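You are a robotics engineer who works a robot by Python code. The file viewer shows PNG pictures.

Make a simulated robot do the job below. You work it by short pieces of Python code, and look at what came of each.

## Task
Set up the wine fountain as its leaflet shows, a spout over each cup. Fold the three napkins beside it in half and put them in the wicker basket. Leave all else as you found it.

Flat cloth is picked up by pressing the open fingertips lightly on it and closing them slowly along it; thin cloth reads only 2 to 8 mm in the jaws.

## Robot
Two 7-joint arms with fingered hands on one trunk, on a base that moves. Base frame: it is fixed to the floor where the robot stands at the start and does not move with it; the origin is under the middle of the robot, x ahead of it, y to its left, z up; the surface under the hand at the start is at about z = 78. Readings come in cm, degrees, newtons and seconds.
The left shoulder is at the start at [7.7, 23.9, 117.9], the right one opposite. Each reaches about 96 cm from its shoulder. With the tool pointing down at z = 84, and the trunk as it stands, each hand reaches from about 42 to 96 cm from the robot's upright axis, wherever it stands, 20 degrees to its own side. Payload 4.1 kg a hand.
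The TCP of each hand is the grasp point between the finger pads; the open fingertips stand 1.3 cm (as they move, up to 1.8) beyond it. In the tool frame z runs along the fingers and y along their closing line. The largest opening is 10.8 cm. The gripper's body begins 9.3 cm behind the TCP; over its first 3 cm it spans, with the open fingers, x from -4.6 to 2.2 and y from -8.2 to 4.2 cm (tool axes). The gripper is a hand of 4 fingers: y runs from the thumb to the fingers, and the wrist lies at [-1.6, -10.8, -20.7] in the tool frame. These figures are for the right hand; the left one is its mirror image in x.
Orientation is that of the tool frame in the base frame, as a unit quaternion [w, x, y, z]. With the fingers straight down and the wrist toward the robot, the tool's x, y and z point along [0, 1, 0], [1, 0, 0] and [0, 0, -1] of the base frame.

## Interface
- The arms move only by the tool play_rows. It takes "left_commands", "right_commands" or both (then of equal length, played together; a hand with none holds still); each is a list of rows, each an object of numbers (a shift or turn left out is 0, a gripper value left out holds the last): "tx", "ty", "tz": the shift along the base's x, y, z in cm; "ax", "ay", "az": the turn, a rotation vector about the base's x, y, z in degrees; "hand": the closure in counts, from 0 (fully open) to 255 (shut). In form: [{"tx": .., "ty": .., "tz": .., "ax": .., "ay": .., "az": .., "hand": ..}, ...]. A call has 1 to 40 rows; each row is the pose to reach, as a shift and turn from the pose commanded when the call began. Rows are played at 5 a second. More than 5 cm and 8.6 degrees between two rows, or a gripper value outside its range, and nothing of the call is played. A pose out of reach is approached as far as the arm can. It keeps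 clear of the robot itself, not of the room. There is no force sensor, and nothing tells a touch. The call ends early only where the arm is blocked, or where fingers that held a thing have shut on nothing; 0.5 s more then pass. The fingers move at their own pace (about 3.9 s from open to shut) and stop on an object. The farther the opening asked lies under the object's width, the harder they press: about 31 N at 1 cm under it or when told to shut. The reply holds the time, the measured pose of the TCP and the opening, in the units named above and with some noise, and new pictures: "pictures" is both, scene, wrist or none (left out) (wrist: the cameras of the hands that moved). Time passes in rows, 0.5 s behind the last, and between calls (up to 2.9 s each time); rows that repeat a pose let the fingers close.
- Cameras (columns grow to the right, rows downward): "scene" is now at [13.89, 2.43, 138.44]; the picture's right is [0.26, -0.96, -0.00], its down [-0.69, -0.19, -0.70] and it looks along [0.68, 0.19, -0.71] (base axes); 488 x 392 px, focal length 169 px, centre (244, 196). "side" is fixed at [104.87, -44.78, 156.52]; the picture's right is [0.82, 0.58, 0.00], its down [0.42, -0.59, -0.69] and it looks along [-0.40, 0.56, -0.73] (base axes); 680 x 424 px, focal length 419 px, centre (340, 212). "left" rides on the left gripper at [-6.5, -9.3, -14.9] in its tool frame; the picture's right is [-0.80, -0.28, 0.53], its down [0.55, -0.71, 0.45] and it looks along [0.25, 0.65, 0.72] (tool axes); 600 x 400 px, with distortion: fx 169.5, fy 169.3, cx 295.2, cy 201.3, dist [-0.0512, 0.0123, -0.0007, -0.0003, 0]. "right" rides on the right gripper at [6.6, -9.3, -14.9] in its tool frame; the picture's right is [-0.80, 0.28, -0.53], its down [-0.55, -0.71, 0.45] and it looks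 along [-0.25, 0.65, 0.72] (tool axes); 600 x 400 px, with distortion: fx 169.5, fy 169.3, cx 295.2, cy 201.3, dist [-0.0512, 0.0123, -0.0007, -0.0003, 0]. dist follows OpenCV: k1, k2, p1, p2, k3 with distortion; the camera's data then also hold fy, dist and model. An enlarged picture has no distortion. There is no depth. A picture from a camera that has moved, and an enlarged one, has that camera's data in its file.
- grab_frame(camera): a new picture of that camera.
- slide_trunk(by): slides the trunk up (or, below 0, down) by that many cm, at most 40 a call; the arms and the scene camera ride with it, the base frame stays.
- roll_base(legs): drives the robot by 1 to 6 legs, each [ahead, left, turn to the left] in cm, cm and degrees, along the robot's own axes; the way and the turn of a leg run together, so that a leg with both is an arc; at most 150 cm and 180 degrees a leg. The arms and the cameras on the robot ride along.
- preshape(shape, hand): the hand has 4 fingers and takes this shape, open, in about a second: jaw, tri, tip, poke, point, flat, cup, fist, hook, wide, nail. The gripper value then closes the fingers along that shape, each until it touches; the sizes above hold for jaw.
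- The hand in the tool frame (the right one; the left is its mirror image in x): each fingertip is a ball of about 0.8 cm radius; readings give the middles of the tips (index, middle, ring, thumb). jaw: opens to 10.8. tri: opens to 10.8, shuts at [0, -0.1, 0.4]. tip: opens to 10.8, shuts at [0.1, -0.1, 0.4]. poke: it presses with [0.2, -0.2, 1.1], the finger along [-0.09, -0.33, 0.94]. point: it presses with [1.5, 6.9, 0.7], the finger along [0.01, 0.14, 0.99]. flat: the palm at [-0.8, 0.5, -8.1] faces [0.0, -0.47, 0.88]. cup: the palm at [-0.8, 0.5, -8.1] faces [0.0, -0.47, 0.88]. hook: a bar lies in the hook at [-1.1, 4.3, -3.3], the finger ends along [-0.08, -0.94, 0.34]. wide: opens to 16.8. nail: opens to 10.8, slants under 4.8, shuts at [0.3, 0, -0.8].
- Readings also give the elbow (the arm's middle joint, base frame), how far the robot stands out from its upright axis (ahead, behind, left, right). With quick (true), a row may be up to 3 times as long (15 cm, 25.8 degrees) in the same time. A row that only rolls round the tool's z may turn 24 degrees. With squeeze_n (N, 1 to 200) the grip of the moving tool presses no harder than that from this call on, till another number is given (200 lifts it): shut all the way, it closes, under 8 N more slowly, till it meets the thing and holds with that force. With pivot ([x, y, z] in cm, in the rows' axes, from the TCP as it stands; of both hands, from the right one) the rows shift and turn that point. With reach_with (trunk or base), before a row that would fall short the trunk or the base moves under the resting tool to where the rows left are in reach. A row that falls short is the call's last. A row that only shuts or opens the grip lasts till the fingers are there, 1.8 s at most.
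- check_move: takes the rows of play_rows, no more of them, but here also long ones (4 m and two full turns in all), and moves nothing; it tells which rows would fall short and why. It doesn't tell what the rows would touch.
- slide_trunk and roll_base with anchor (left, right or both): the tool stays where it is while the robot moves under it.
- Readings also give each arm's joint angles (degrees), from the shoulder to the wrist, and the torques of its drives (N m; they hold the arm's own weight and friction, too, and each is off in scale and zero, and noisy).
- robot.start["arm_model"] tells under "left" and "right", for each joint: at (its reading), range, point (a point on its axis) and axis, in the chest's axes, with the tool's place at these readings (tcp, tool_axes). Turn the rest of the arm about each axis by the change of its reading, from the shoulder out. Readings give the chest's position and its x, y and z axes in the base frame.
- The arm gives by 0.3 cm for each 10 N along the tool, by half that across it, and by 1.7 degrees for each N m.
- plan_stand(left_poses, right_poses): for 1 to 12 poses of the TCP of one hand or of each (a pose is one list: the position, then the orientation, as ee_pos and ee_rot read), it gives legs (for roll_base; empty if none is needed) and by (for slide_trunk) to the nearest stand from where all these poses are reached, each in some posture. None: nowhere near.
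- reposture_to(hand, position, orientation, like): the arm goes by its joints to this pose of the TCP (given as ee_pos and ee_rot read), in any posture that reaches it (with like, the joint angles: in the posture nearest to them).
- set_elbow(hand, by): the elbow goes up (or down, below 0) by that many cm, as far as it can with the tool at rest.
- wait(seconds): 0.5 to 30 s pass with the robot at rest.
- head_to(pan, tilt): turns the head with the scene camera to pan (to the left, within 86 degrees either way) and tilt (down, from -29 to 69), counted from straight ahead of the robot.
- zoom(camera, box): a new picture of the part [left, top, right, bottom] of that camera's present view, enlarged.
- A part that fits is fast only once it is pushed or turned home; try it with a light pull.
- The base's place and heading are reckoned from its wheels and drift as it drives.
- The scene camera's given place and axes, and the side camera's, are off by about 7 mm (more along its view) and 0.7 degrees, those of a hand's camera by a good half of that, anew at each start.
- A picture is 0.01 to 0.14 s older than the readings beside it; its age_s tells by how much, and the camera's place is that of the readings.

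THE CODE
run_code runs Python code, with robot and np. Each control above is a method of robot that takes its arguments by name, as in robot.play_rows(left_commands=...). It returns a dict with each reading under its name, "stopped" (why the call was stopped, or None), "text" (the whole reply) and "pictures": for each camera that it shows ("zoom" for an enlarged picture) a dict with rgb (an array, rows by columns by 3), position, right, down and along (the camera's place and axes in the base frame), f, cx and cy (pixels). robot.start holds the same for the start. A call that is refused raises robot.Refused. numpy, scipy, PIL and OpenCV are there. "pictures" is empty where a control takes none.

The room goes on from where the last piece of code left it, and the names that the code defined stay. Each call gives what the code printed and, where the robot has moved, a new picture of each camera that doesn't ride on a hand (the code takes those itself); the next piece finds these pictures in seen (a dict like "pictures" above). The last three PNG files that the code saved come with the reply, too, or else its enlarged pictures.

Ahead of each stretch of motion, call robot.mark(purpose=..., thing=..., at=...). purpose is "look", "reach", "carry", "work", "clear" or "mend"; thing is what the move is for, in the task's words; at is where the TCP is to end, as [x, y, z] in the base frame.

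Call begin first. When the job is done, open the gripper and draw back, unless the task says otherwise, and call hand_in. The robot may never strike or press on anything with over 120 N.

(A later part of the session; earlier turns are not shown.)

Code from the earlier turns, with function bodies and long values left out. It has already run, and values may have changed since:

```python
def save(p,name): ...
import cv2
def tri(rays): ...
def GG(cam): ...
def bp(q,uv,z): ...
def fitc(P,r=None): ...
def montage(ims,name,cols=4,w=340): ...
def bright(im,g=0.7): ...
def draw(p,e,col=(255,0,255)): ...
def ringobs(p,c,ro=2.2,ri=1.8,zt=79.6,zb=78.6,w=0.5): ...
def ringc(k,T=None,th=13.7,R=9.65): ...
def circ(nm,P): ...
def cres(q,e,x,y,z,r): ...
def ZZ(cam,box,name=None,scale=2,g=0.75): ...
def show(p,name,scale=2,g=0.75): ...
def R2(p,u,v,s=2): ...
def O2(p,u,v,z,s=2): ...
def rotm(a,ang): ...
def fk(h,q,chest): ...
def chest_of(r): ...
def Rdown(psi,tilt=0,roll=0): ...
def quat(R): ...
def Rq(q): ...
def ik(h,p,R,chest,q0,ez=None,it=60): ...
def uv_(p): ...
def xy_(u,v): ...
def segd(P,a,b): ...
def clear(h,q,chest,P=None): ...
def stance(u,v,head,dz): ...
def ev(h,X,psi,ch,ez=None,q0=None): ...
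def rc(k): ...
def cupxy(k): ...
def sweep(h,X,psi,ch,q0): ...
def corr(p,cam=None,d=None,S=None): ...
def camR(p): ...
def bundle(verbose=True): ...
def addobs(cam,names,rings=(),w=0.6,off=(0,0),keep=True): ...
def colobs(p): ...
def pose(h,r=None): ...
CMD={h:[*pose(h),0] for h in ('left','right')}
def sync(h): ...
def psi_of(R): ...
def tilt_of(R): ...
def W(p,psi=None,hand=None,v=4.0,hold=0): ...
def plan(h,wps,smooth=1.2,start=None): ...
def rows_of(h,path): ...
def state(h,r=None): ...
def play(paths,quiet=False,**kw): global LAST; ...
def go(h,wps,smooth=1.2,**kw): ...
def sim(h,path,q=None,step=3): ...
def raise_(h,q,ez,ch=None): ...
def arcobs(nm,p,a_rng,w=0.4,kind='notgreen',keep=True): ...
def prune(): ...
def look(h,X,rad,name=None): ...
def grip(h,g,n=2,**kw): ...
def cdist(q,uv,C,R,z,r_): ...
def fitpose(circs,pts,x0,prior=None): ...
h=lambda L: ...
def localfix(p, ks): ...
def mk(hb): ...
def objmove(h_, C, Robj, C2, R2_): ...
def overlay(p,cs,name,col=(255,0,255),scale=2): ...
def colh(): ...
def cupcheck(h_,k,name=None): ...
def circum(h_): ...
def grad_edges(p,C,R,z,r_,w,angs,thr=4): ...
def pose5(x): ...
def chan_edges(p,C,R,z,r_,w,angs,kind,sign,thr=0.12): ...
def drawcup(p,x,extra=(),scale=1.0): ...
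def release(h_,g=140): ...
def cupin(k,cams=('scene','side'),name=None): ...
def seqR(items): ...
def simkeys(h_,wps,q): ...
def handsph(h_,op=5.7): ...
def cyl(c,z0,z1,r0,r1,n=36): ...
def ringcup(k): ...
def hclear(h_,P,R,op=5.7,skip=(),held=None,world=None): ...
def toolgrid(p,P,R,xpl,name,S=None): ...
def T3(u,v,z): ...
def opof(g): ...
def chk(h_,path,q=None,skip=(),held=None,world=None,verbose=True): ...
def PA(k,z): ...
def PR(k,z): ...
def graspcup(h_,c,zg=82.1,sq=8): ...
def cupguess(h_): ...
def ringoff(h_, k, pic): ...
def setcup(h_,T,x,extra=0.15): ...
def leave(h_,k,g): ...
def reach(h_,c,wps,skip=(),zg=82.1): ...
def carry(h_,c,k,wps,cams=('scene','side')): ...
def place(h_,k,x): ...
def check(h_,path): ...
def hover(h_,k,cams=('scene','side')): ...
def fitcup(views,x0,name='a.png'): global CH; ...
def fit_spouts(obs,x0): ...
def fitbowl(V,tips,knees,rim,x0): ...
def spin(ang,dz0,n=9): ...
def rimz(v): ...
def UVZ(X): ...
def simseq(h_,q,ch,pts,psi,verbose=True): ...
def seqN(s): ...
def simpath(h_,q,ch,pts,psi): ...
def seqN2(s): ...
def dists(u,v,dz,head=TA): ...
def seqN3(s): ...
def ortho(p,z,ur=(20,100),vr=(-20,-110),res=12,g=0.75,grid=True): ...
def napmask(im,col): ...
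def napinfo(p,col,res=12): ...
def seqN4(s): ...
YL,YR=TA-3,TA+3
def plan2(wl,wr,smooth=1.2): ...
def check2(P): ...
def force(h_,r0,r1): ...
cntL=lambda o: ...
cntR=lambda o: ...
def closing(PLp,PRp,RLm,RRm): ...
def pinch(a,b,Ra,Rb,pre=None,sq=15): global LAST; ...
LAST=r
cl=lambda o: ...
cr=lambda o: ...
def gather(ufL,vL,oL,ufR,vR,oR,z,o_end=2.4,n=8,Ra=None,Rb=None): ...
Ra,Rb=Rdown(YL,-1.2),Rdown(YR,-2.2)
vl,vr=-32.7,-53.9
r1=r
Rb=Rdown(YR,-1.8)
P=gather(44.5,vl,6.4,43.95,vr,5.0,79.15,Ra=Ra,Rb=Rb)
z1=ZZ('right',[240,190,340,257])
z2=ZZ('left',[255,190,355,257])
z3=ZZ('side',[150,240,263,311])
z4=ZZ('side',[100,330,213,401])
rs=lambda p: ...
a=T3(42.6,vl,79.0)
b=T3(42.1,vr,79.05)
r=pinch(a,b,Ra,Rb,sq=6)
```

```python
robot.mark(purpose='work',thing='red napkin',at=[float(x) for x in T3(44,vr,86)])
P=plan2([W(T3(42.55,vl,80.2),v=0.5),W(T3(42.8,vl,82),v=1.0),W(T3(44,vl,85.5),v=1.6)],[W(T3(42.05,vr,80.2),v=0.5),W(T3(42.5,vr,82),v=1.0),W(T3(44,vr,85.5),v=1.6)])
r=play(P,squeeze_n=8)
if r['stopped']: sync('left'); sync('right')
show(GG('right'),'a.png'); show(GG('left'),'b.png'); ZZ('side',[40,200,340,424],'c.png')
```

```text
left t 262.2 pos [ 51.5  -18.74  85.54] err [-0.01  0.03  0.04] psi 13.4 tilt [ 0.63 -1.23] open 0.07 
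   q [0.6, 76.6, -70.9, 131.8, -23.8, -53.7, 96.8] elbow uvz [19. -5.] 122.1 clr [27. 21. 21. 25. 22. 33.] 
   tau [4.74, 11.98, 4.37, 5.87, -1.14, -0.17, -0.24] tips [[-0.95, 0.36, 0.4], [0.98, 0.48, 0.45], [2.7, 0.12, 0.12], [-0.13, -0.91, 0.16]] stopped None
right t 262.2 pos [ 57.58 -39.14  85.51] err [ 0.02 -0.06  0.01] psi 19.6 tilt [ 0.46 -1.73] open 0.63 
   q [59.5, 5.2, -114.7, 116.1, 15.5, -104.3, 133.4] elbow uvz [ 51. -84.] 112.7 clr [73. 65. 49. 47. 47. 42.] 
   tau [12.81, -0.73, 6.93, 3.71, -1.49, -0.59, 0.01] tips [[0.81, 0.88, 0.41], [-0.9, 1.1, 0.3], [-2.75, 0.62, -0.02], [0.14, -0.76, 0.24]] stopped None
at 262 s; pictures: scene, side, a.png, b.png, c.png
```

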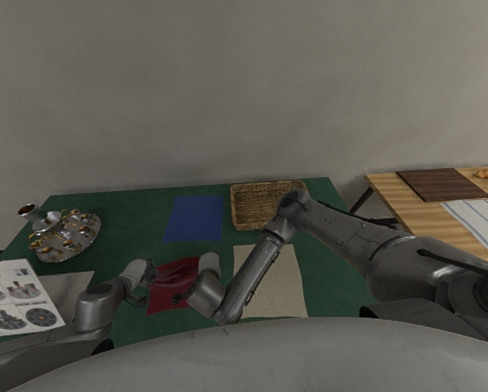

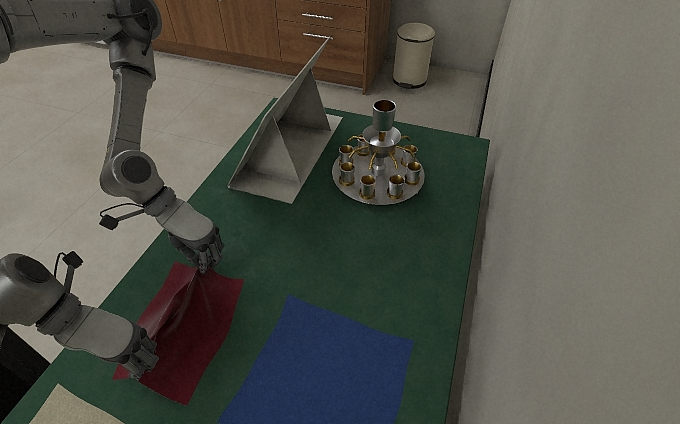

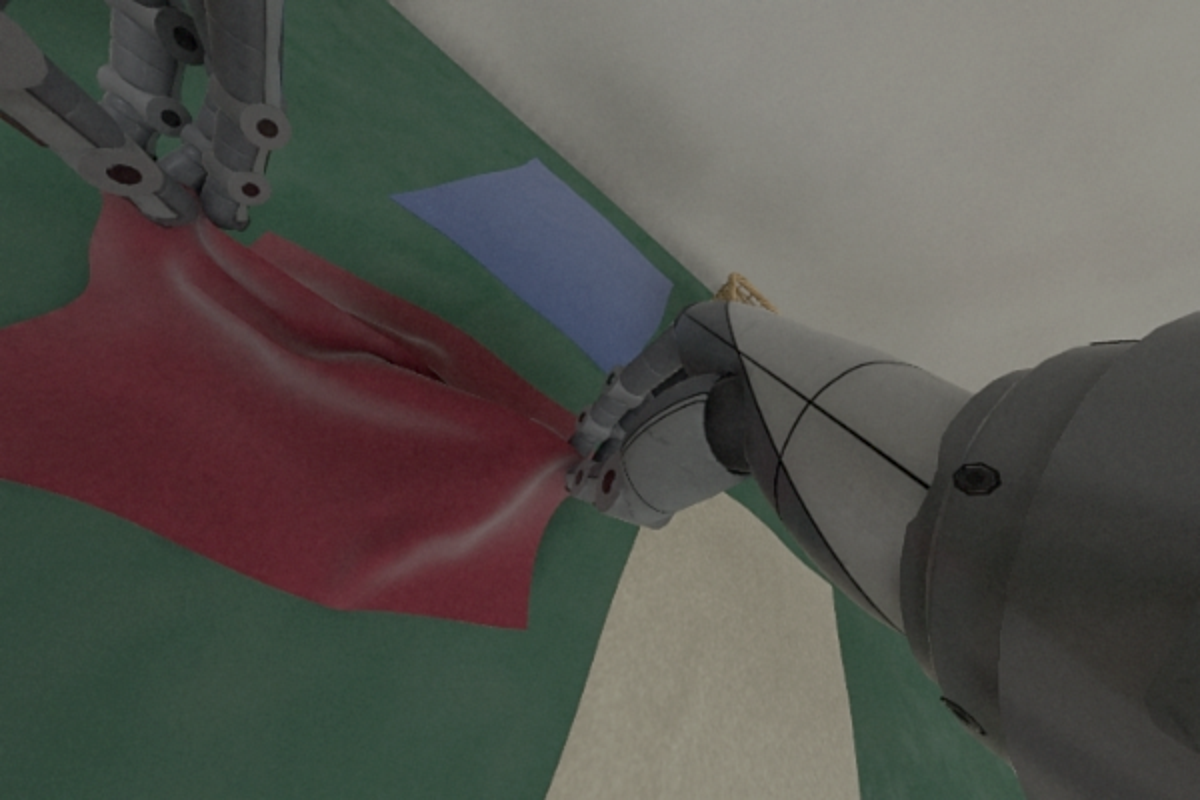

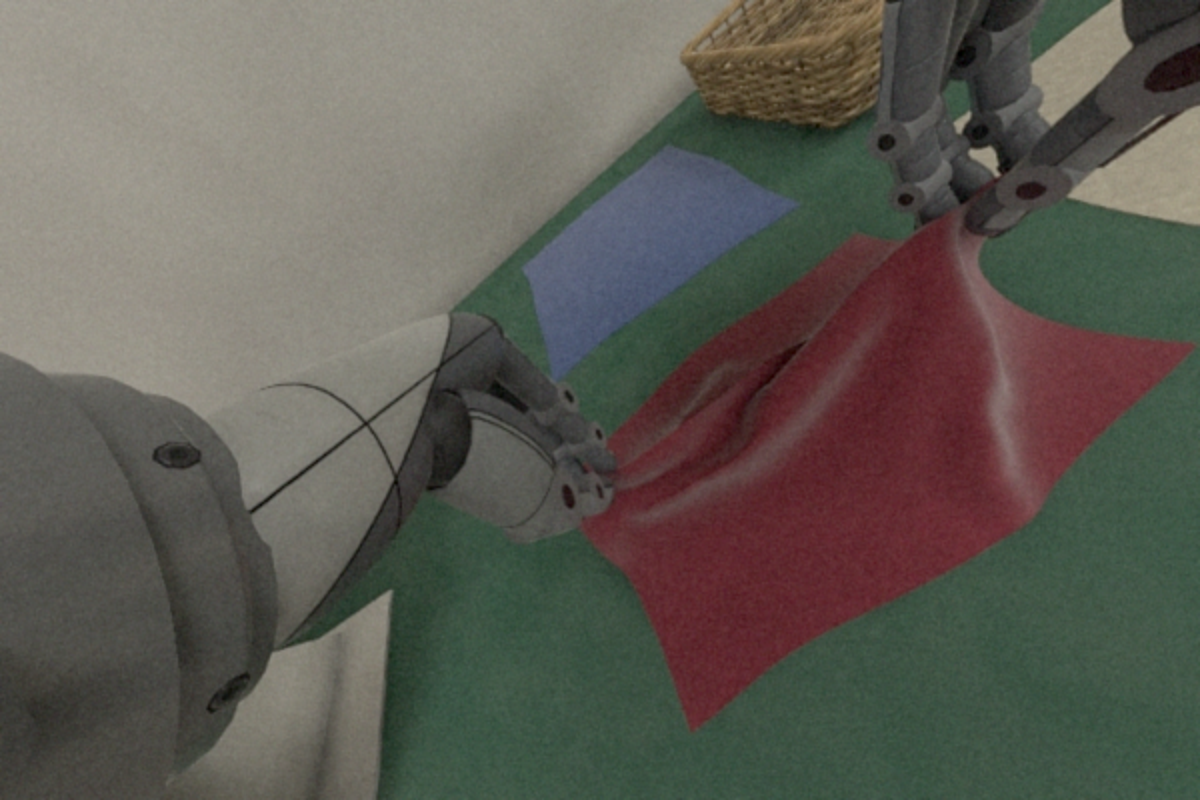

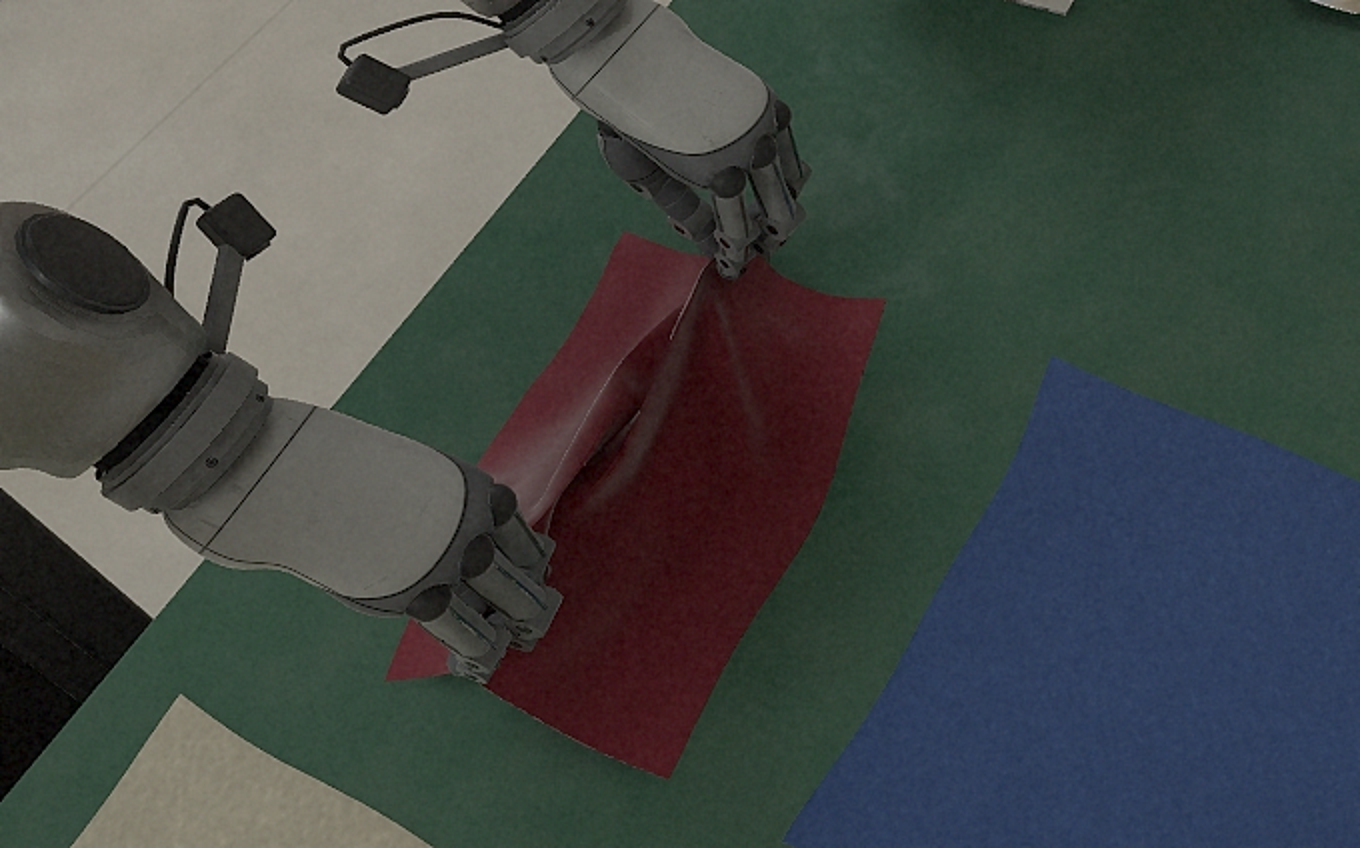

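```python
pS=ZZ('side',[40,230,300,424]); pL_=GG('left'); pR_=GG('right'); pC=ZZ('scene',[125,240,245,336])
ims=[ortho(p,78.3,(24,58),(-26,-62),17) for p in (pS,pC,pL_,pR_)]
save(np.vstack([np.hstack(ims[:2]),np.hstack(ims[2:])]),'a.png')
ZZ('right',[35,65,145,138],'b.png'); ZZ('left',[430,70,540,143],'c.png')
```

```text
at 262 s; pictures: a.png, b.png, c.png
```

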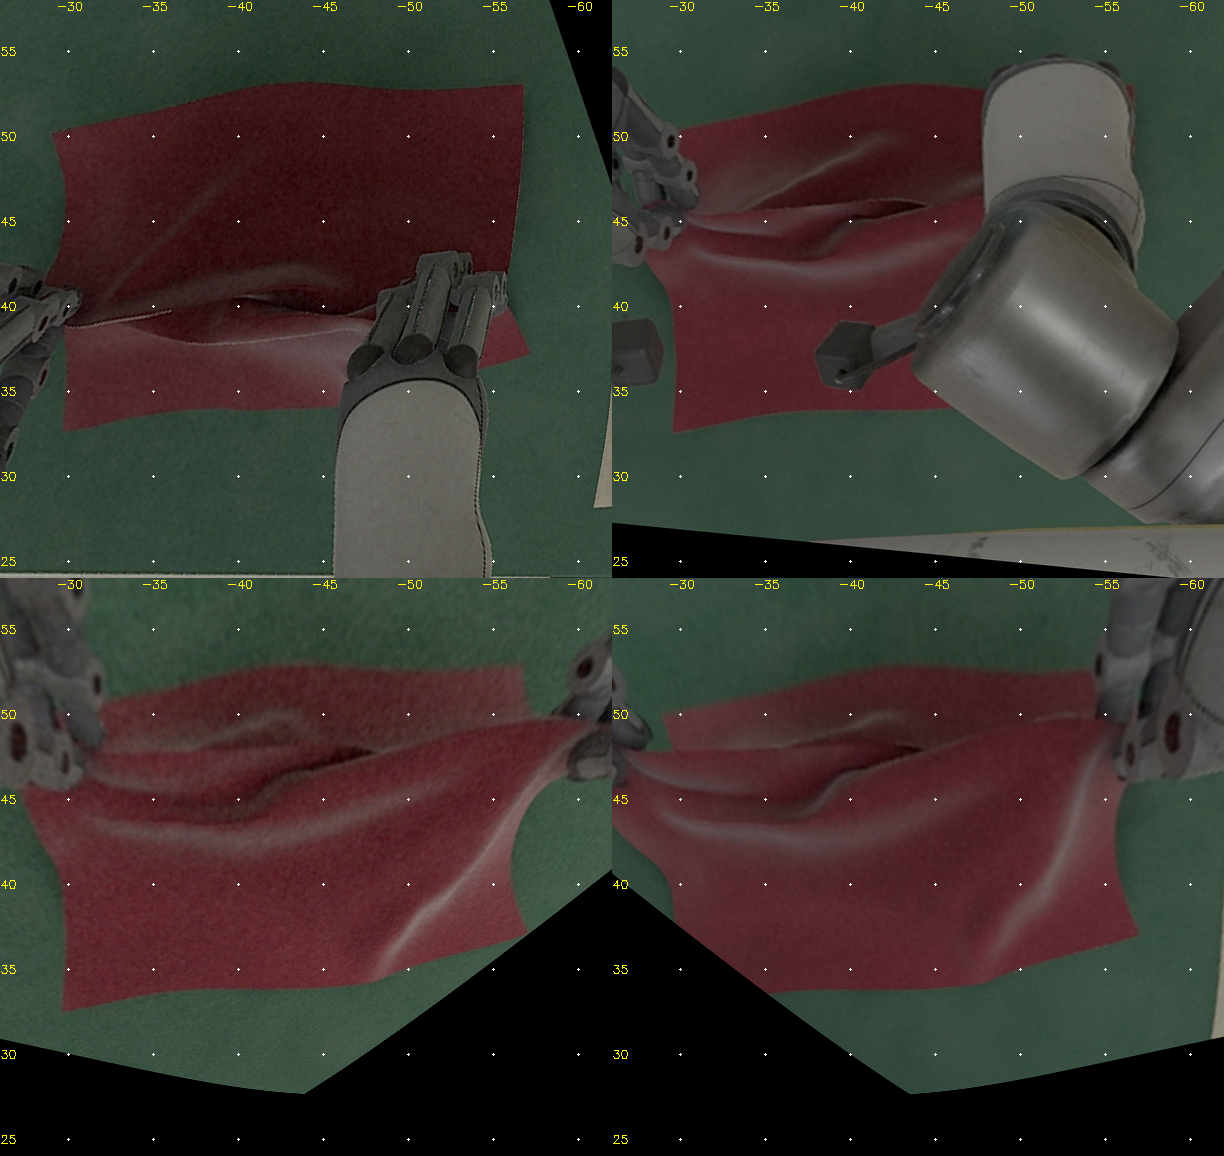

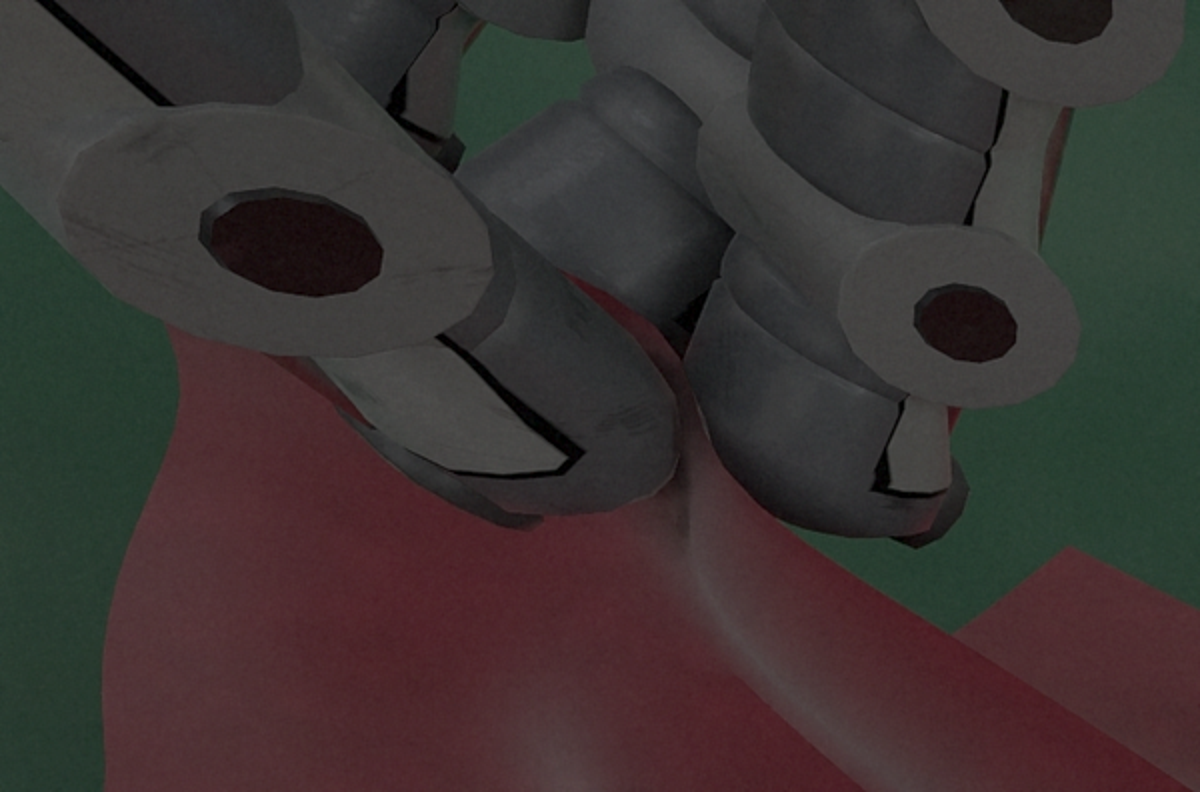

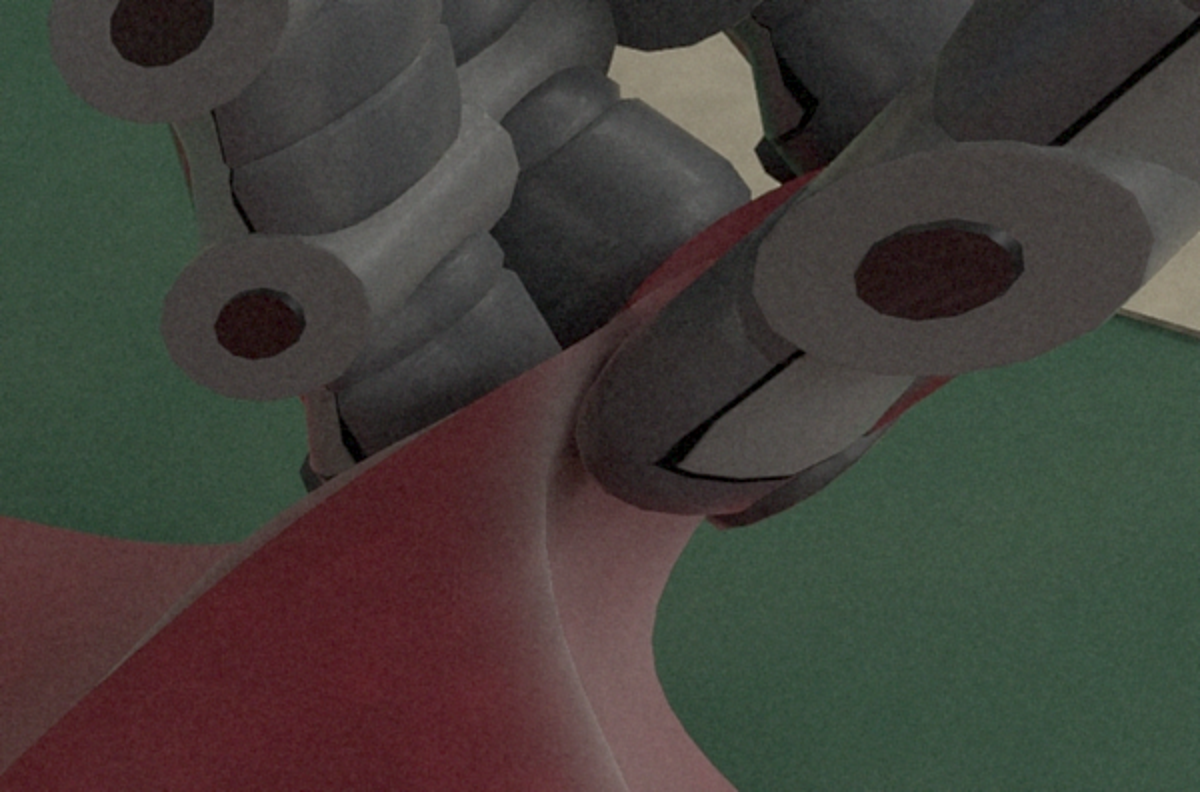

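```python
robot.mark(purpose='work',thing='red napkin',at=[float(x) for x in T3(55,-54.2,96)])
P=plan2([W(T3(47,vl+0.1,89.5),v=2),W(T3(55,vl+0.2,96),v=2.2)],[W(T3(47,vr-0.15,89.5),v=2),W(T3(55,vr-0.3,96),v=2.2)],smooth=1.6)
t=check2(P)
if t.startswith('every'):
    r=play(P)
    if r['stopped']: sync('left'); sync('right')
    show(GG('right'),'a.png'); show(GG('left'),'b.png'); ZZ('side',[60,180,400,424],'c.png')
```

```text
every row is in reach
left fingertips at the last pose, as now bent (base frame): [[62.6, -16.2, 95.6], [62.2, -14.4, 95.6], [61.4, -12.7, 95.9], [61.1, -15.7, 95.8]]
right fingertips at the last pose, as now bent (base frame): [[68.8, -35.2, 95.7], [69.6, -36.7, 95.8], [69.7, -38.6, 96.1], [67.5, -
left t 264.7 pos [ 61.99 -15.43  96.03] err [-0.    0.    0.03] psi 13.4 tilt [ 0.47 -1.25] open 0.07 
   q [20.5, 83.2, -66.7, 139.2, 5.0, -56.9, 86.9] elbow uvz [26. -4.] 127.9 clr [25. 18. 19. 24. 22. 32.] 
   tau [8.91, 12.15, 7.16, 4.35, -1.31, -0.09, -0.23] tips [[-0.95, 0.36, 0.4], [0.98, 0.48, 0.45], [2.7, 0.12, 0.12], [-0.13, -0.91, 0.16]] stopped None
right t 264.7 pos [ 68.21 -36.23  96.04] err [ 0.02 -0.    0.04] psi 19.6 tilt [ 0.46 -1.73] open 0.63 
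   q [71.5, 15.0, -100.1, 121.0, 27.1, -99.4, 123.4] elbow uvz [ 56. -88.] 121.7 clr [79. 69. 49. 47. 47. 41.] 
   tau [15.97, 2.54, 7.99, 2.26, -1.6, -0.39, 0.05] tips [[0.81, 0.88, 0.41], [-0.9, 1.1, 0.3], [-2.75, 0.62, -0.02], [0.14, -0.76, 0.24]] stopped None
at 265 s; pictures: scene, side, a.png, b.png, c.png
```

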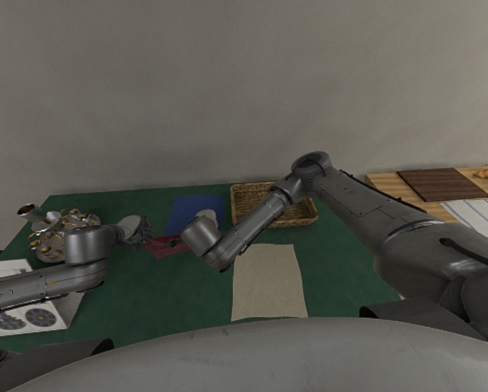

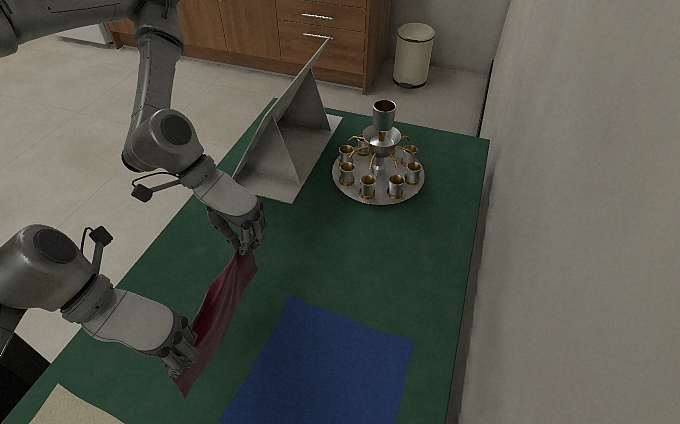

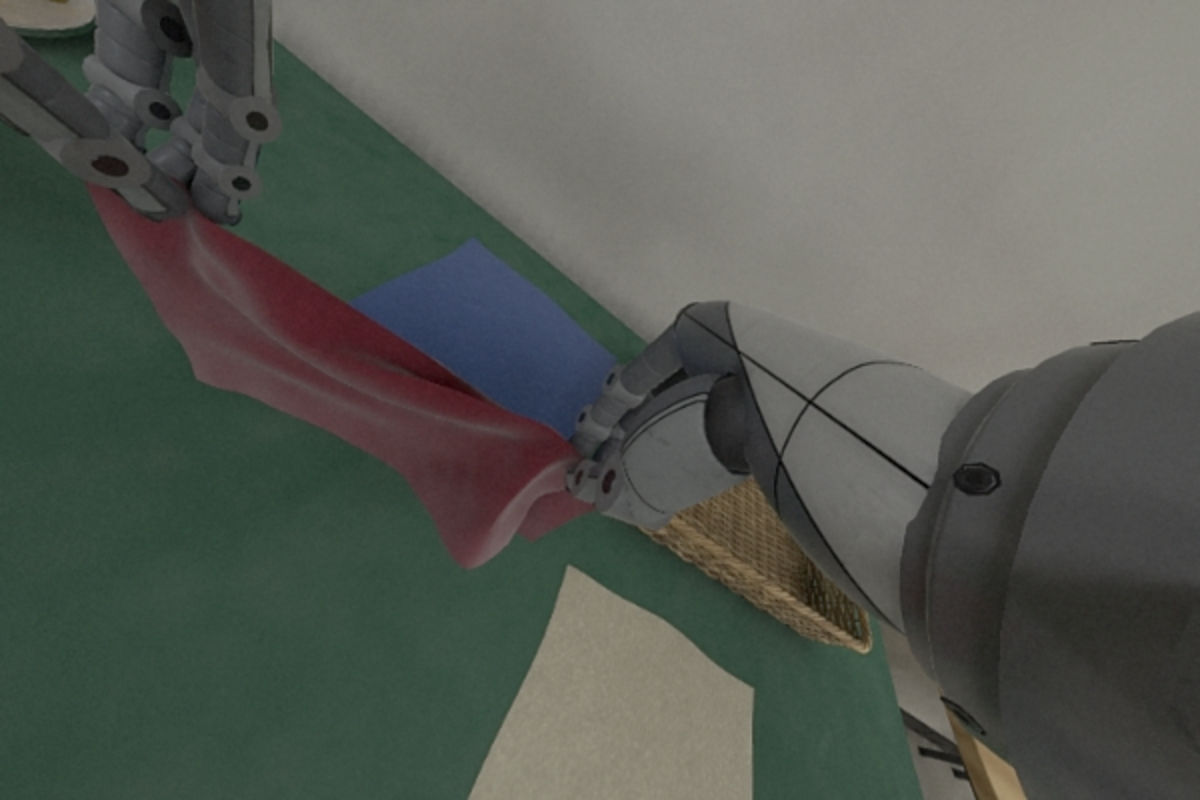

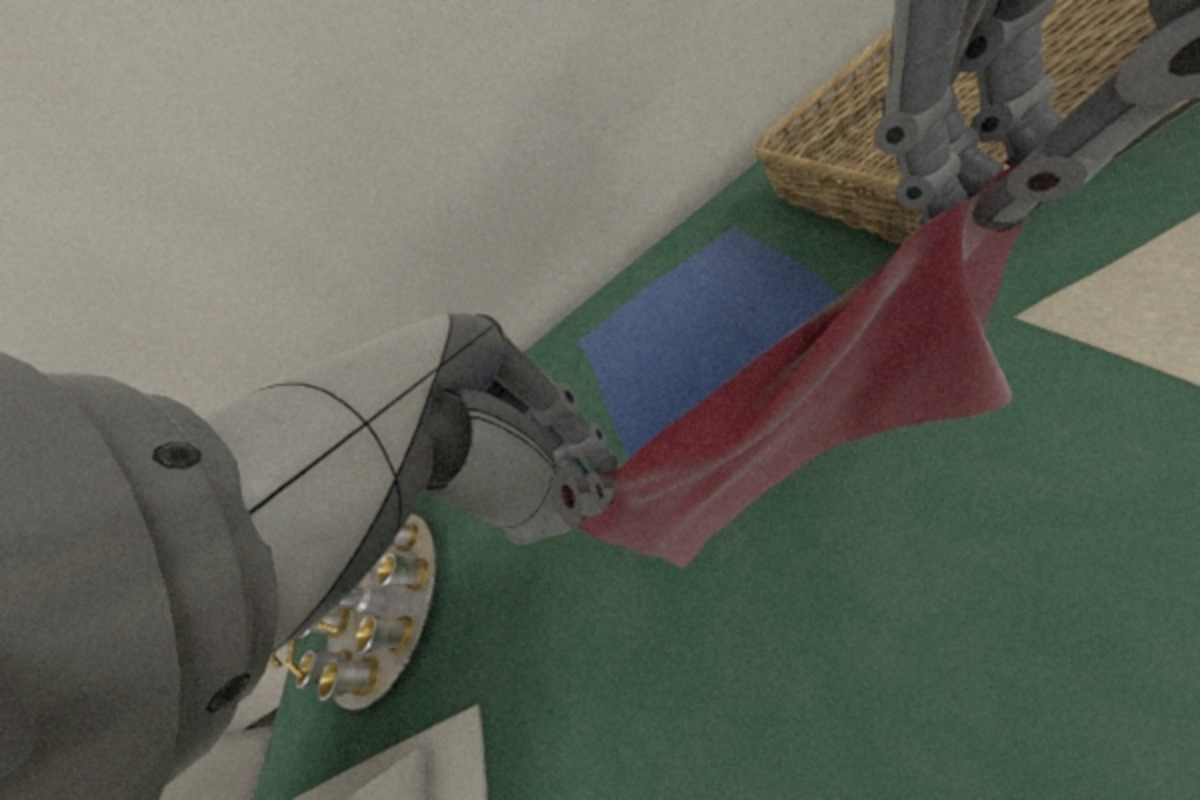

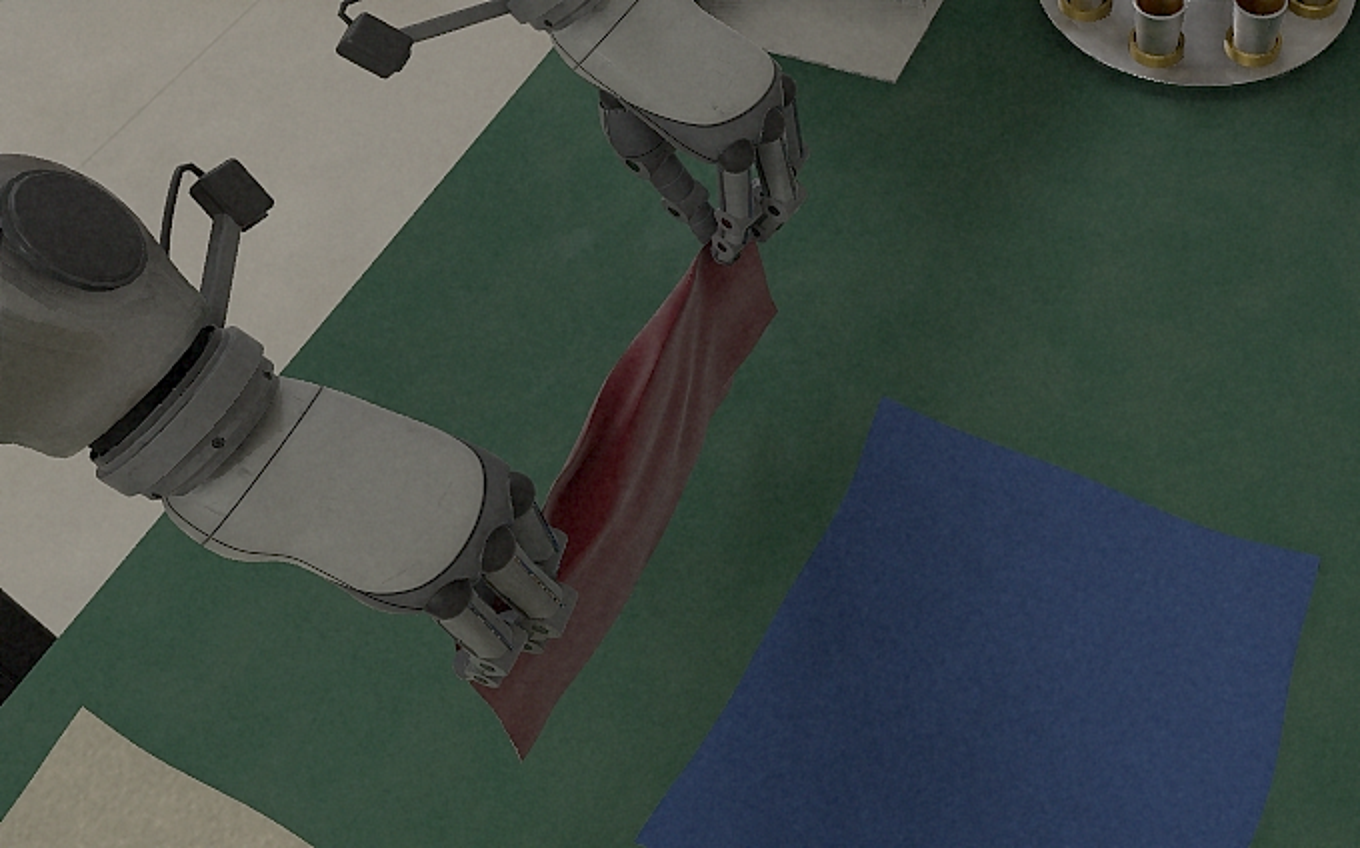

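```python
hr=ZZ('right',[30,70,360,290],'a.png'); hl=ZZ('left',[260,70,590,290],'b.png'); hs=ZZ('scene',[125,205,225,285],'c.png'); hd=ZZ('side',[60,180,400,424])
```

```text
at 265 s; pictures: a.png, b.png, c.png
```

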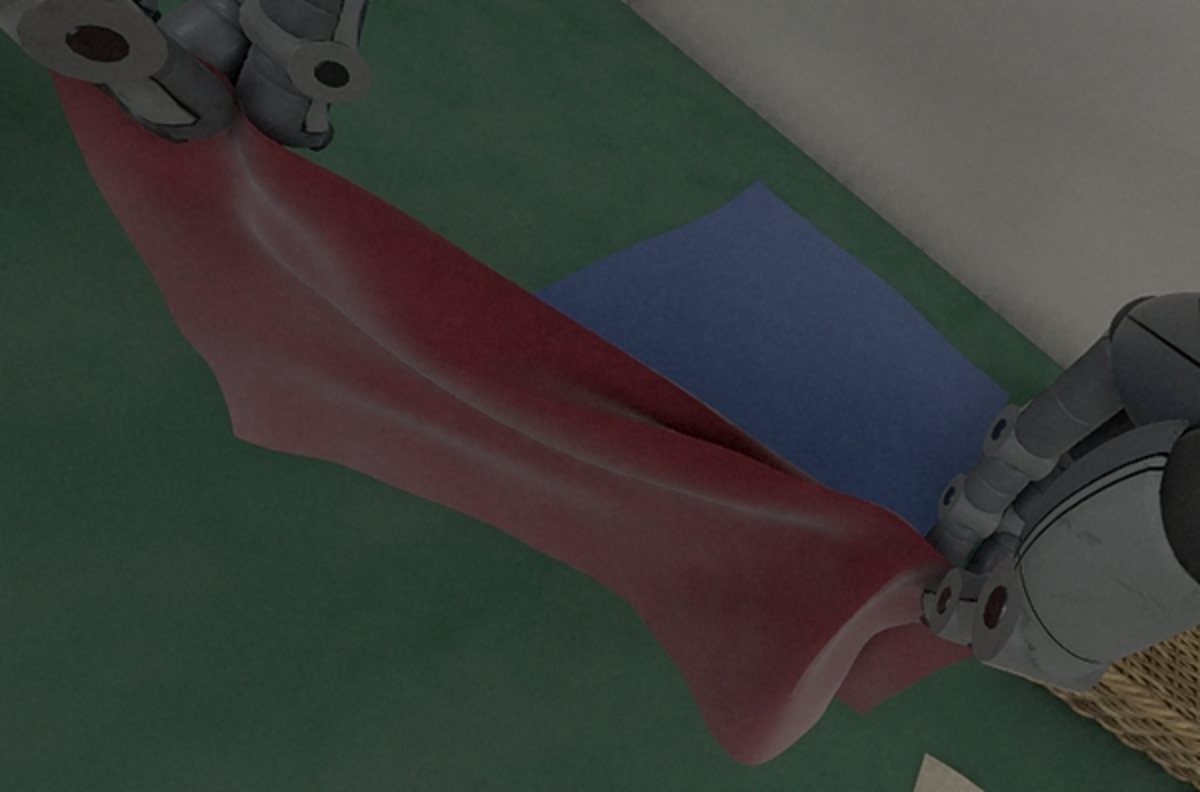

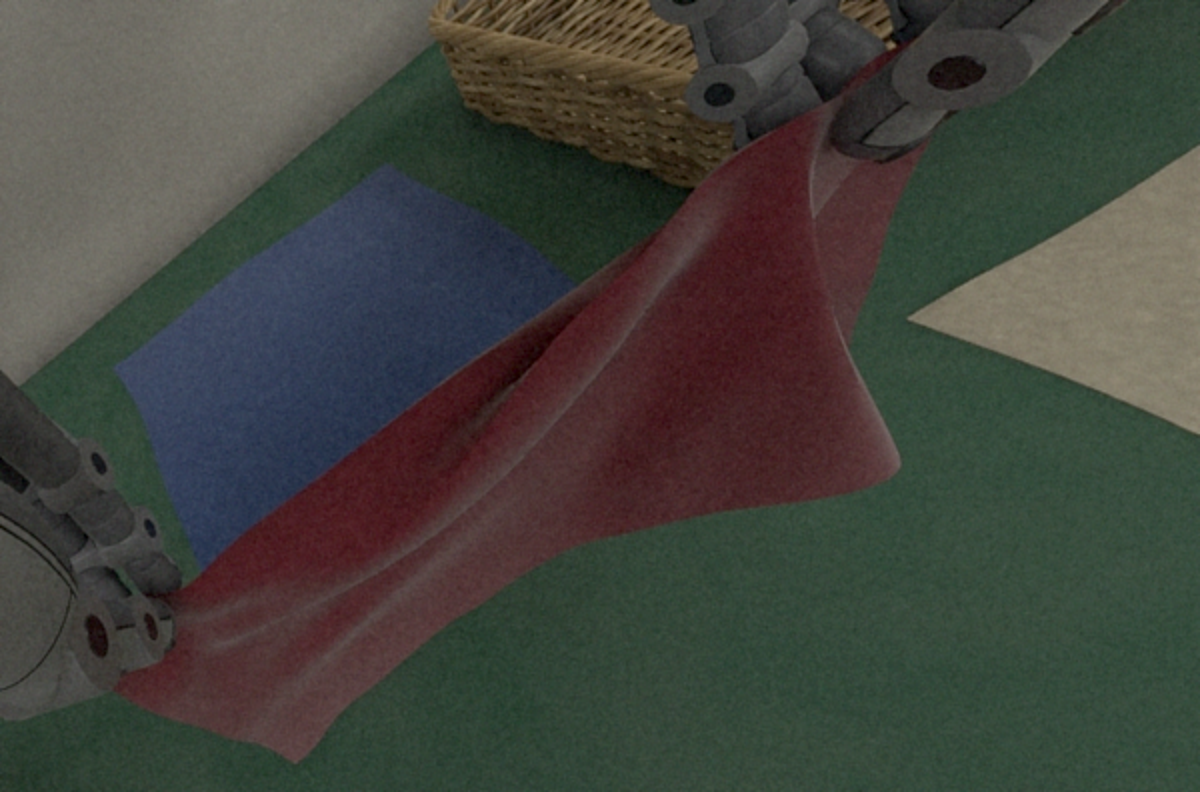

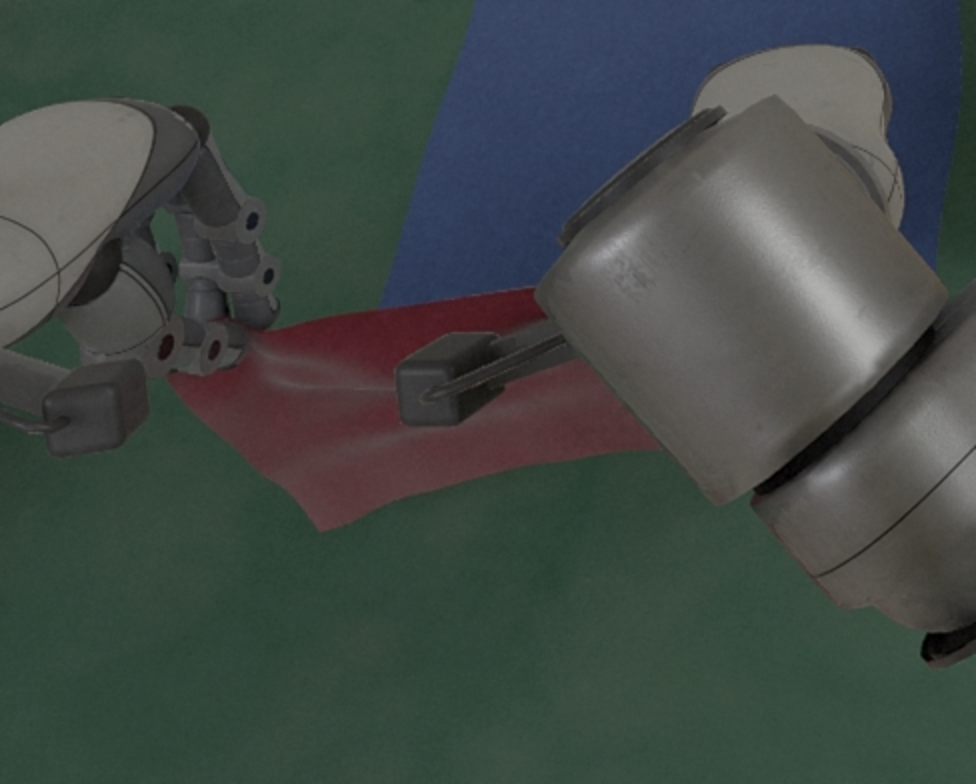

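```python
def T_(*rs):
    X,e=tri(list(rs)); return UVZ(X),e.round(2)
print('near-left',T_(R2(hr,234,434),R2(hl,297,764),R2(hs,321,532)))
print('near bulge',T_(R2(hr,752,765),R2(hl,899,468)))
print('near kink',T_(R2(hr,632,603),R2(hl,580,545)))
print('far-right',T_(R2(hr,861,713),R2(hd,522,760)))
for z in (81,83,85,87): print('far-left',z,UVZ(O2(hd,777,311,z)),'far-right',UVZ(O2(hd,522,760,z)), 'mid',UVZ(O2(hd,668,540,z)))
```

```text
near-left (array([ 52.3, -30.9,  81.2]), array([0.04, 0.05, 0.01]))
near bulge (array([ 50. , -53.2,  85.8]), array([0.02, 0.02]))
near kink (array([ 53.5, -45.9,  83.6]), array([0.02, 0.02]))
far-right (array([ 54.4, -57. ,  83.7]), array([0.03, 0.03]))
far-left 81 [ 53.1 -27.3  81. ] far-right [ 53.2 -56.4  81. ] mid [ 54.2 -43.4  81. ]
far-left 83 [ 54.  -28.5  83. ] far-right [ 54.1 -56.9  83. ] mid [ 55.1 -44.2  83. ]
far-left 85 [ 54.9 -29.7  85. ] far-right [ 54.9 -57.3  85. ] mid [ 56. -45.  85.]
far-left 87 [ 55.8 -30.9  87. ] far-right [ 55.8 -57.7  87. ] mid [ 56.8 -45.8  87. ]
at 265 s; pictures: none, as the robot has not moved
```

```python
BV=-84.4
def carry_path(pts,half,Ra=None,Rb=None,smooth=1.6):
    return plan2([W(T3(u,v+half,z),Ra,v=s) for u,v,z,s in pts],[W(T3(u,v-half,z),Rb,v=s) for u,v,z,s in pts],smooth)
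half=(UVZ(CMD['left'][0])[1]-UVZ(CMD['right'][0])[1])/2; print(half)
P=carry_path([(56,-52,97,2.6),(57,-76,97.5,3.2),(60,BV,97,2.6),(68,BV,94.3,2.2),(72.5,BV,88.5,2.0),(75.5,BV,83.5,1.8),(78,BV,81.6,1.4),(80.8,BV,81.1,1.2)],half)
t=check2(P); print(len(P['left']))
for h_ in ('left','right'):
    q=np.array(LAST[h_+'_joint angles']); ch=chest_of(LAST); o=[]
    for p,R,g in P[h_]:
        q,e=ik(h_,p,R,ch,q,None,15); o.append(np.r_[e,UVZ(fk(h_,q,ch)[2][3])])
    print(h_,np.array(o)[::4].round(0).tolist(),q.round(0))
if t.startswith('every'):
    robot.mark(purpose='carry',thing='red napkin',at=[float(x) for x in P['right'][-1][0]])
    r=play(P)
    if r['stopped']: sync('left'); sync('right')
    show(GG('right'),'a.png'); show(GG('left'),'b.png'); ZZ('scene',[215,165,335,261],'c.png')
```

```text
10.850000000000001
every row is in reach
left fingertips at the last pose, as now bent (base frame): [[99.0, -48.1, 80.7], [98.6, -46.4, 80.7], [97.9, -44.7, 81.0], [97.6, -47.7, 80.9]]
right fingertips at the last pose, as now bent (base frame): [[105.2, -67.1, 80.8], [106.0, -68.7, 80.9], [106.1, -70.5, 81.2], [104.
32
left [[0.0, 26.0, -4.0, 127.0], [0.0, 34.0, -9.0, 119.0], [0.0, 42.0, -21.0, 112.0], [0.0, 47.0, -33.0, 109.0], [0.0, 49.0, -38.0, 110.0], [0.0, 50.0, -39.0, 111.0], [0.0, 49.0, -41.0, 110.0], [0.0, 49.0, -44.0, 110.0]] [ 54.   5. -80.  56.  18. -56.  82.]
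right [[0.0, 56.0, -89.0, 122.0], [0.0, 55.0, -99.0, 124.0], [0.0, 49.0, -112.0, 128.0], [0.0, 40.0, -121.0, 134.0], [0.0, 38.0, -122.0, 135.0], [0.0, 42.0, -119.0, 132.0], [0.0, 45.0, -116.0, 128.0], [0.0, 47.0, -113.0, 124.0]] [  60.   51. -108.   78.   10.  -26.  106.]
left t 273.0 pos [ 98.4  -47.35  81.04] err [-0.04  0.05 -0.06] psi 13.4 tilt [ 0.38 -1.18] open 0.07 
   q [54.1, 6.0, -80.2, 58.1, 16.9, -56.9, 82.7] elbow uvz [ 49. -45.] 111.3 clr [35. 35. 44. 65. 66. 76.] 
   tau [22.95, -0.99, 6.6, 3.27, -1.14, 0.03, -0.3] tips [[-0.95, 0.36, 0.4], [0.98, 0.48, 0.45], [2.7, 0.12, 0.12], [-0.13, -0.91, 0.16]] stopped None
right t 273.0 pos [104.64 -68.23  81.18] err [-0.   -0.03  0.08] psi 19.6 tilt [ 0.46 -1.73] open 0.63 
   q [59.8, 51.6, -107.9, 79.3, 9.9, -27.2, 106.5] elbow uvz [  48. -112.] 123.8 clr [ 87. 100.  91.  90.  91.  85.] 
   tau [19.73, 10.11, 6.99, -1.09, -0.5, -0.07, 0.03] tips [[0.81, 0.88, 0.41], [-0.9, 1.1, 0.3], [-2.75, 0.62, -0.02], [0.14, -0.76, 0.24]] stopped None
at 273 s; pictures: scene, side, a.png, b.png, c.png
```

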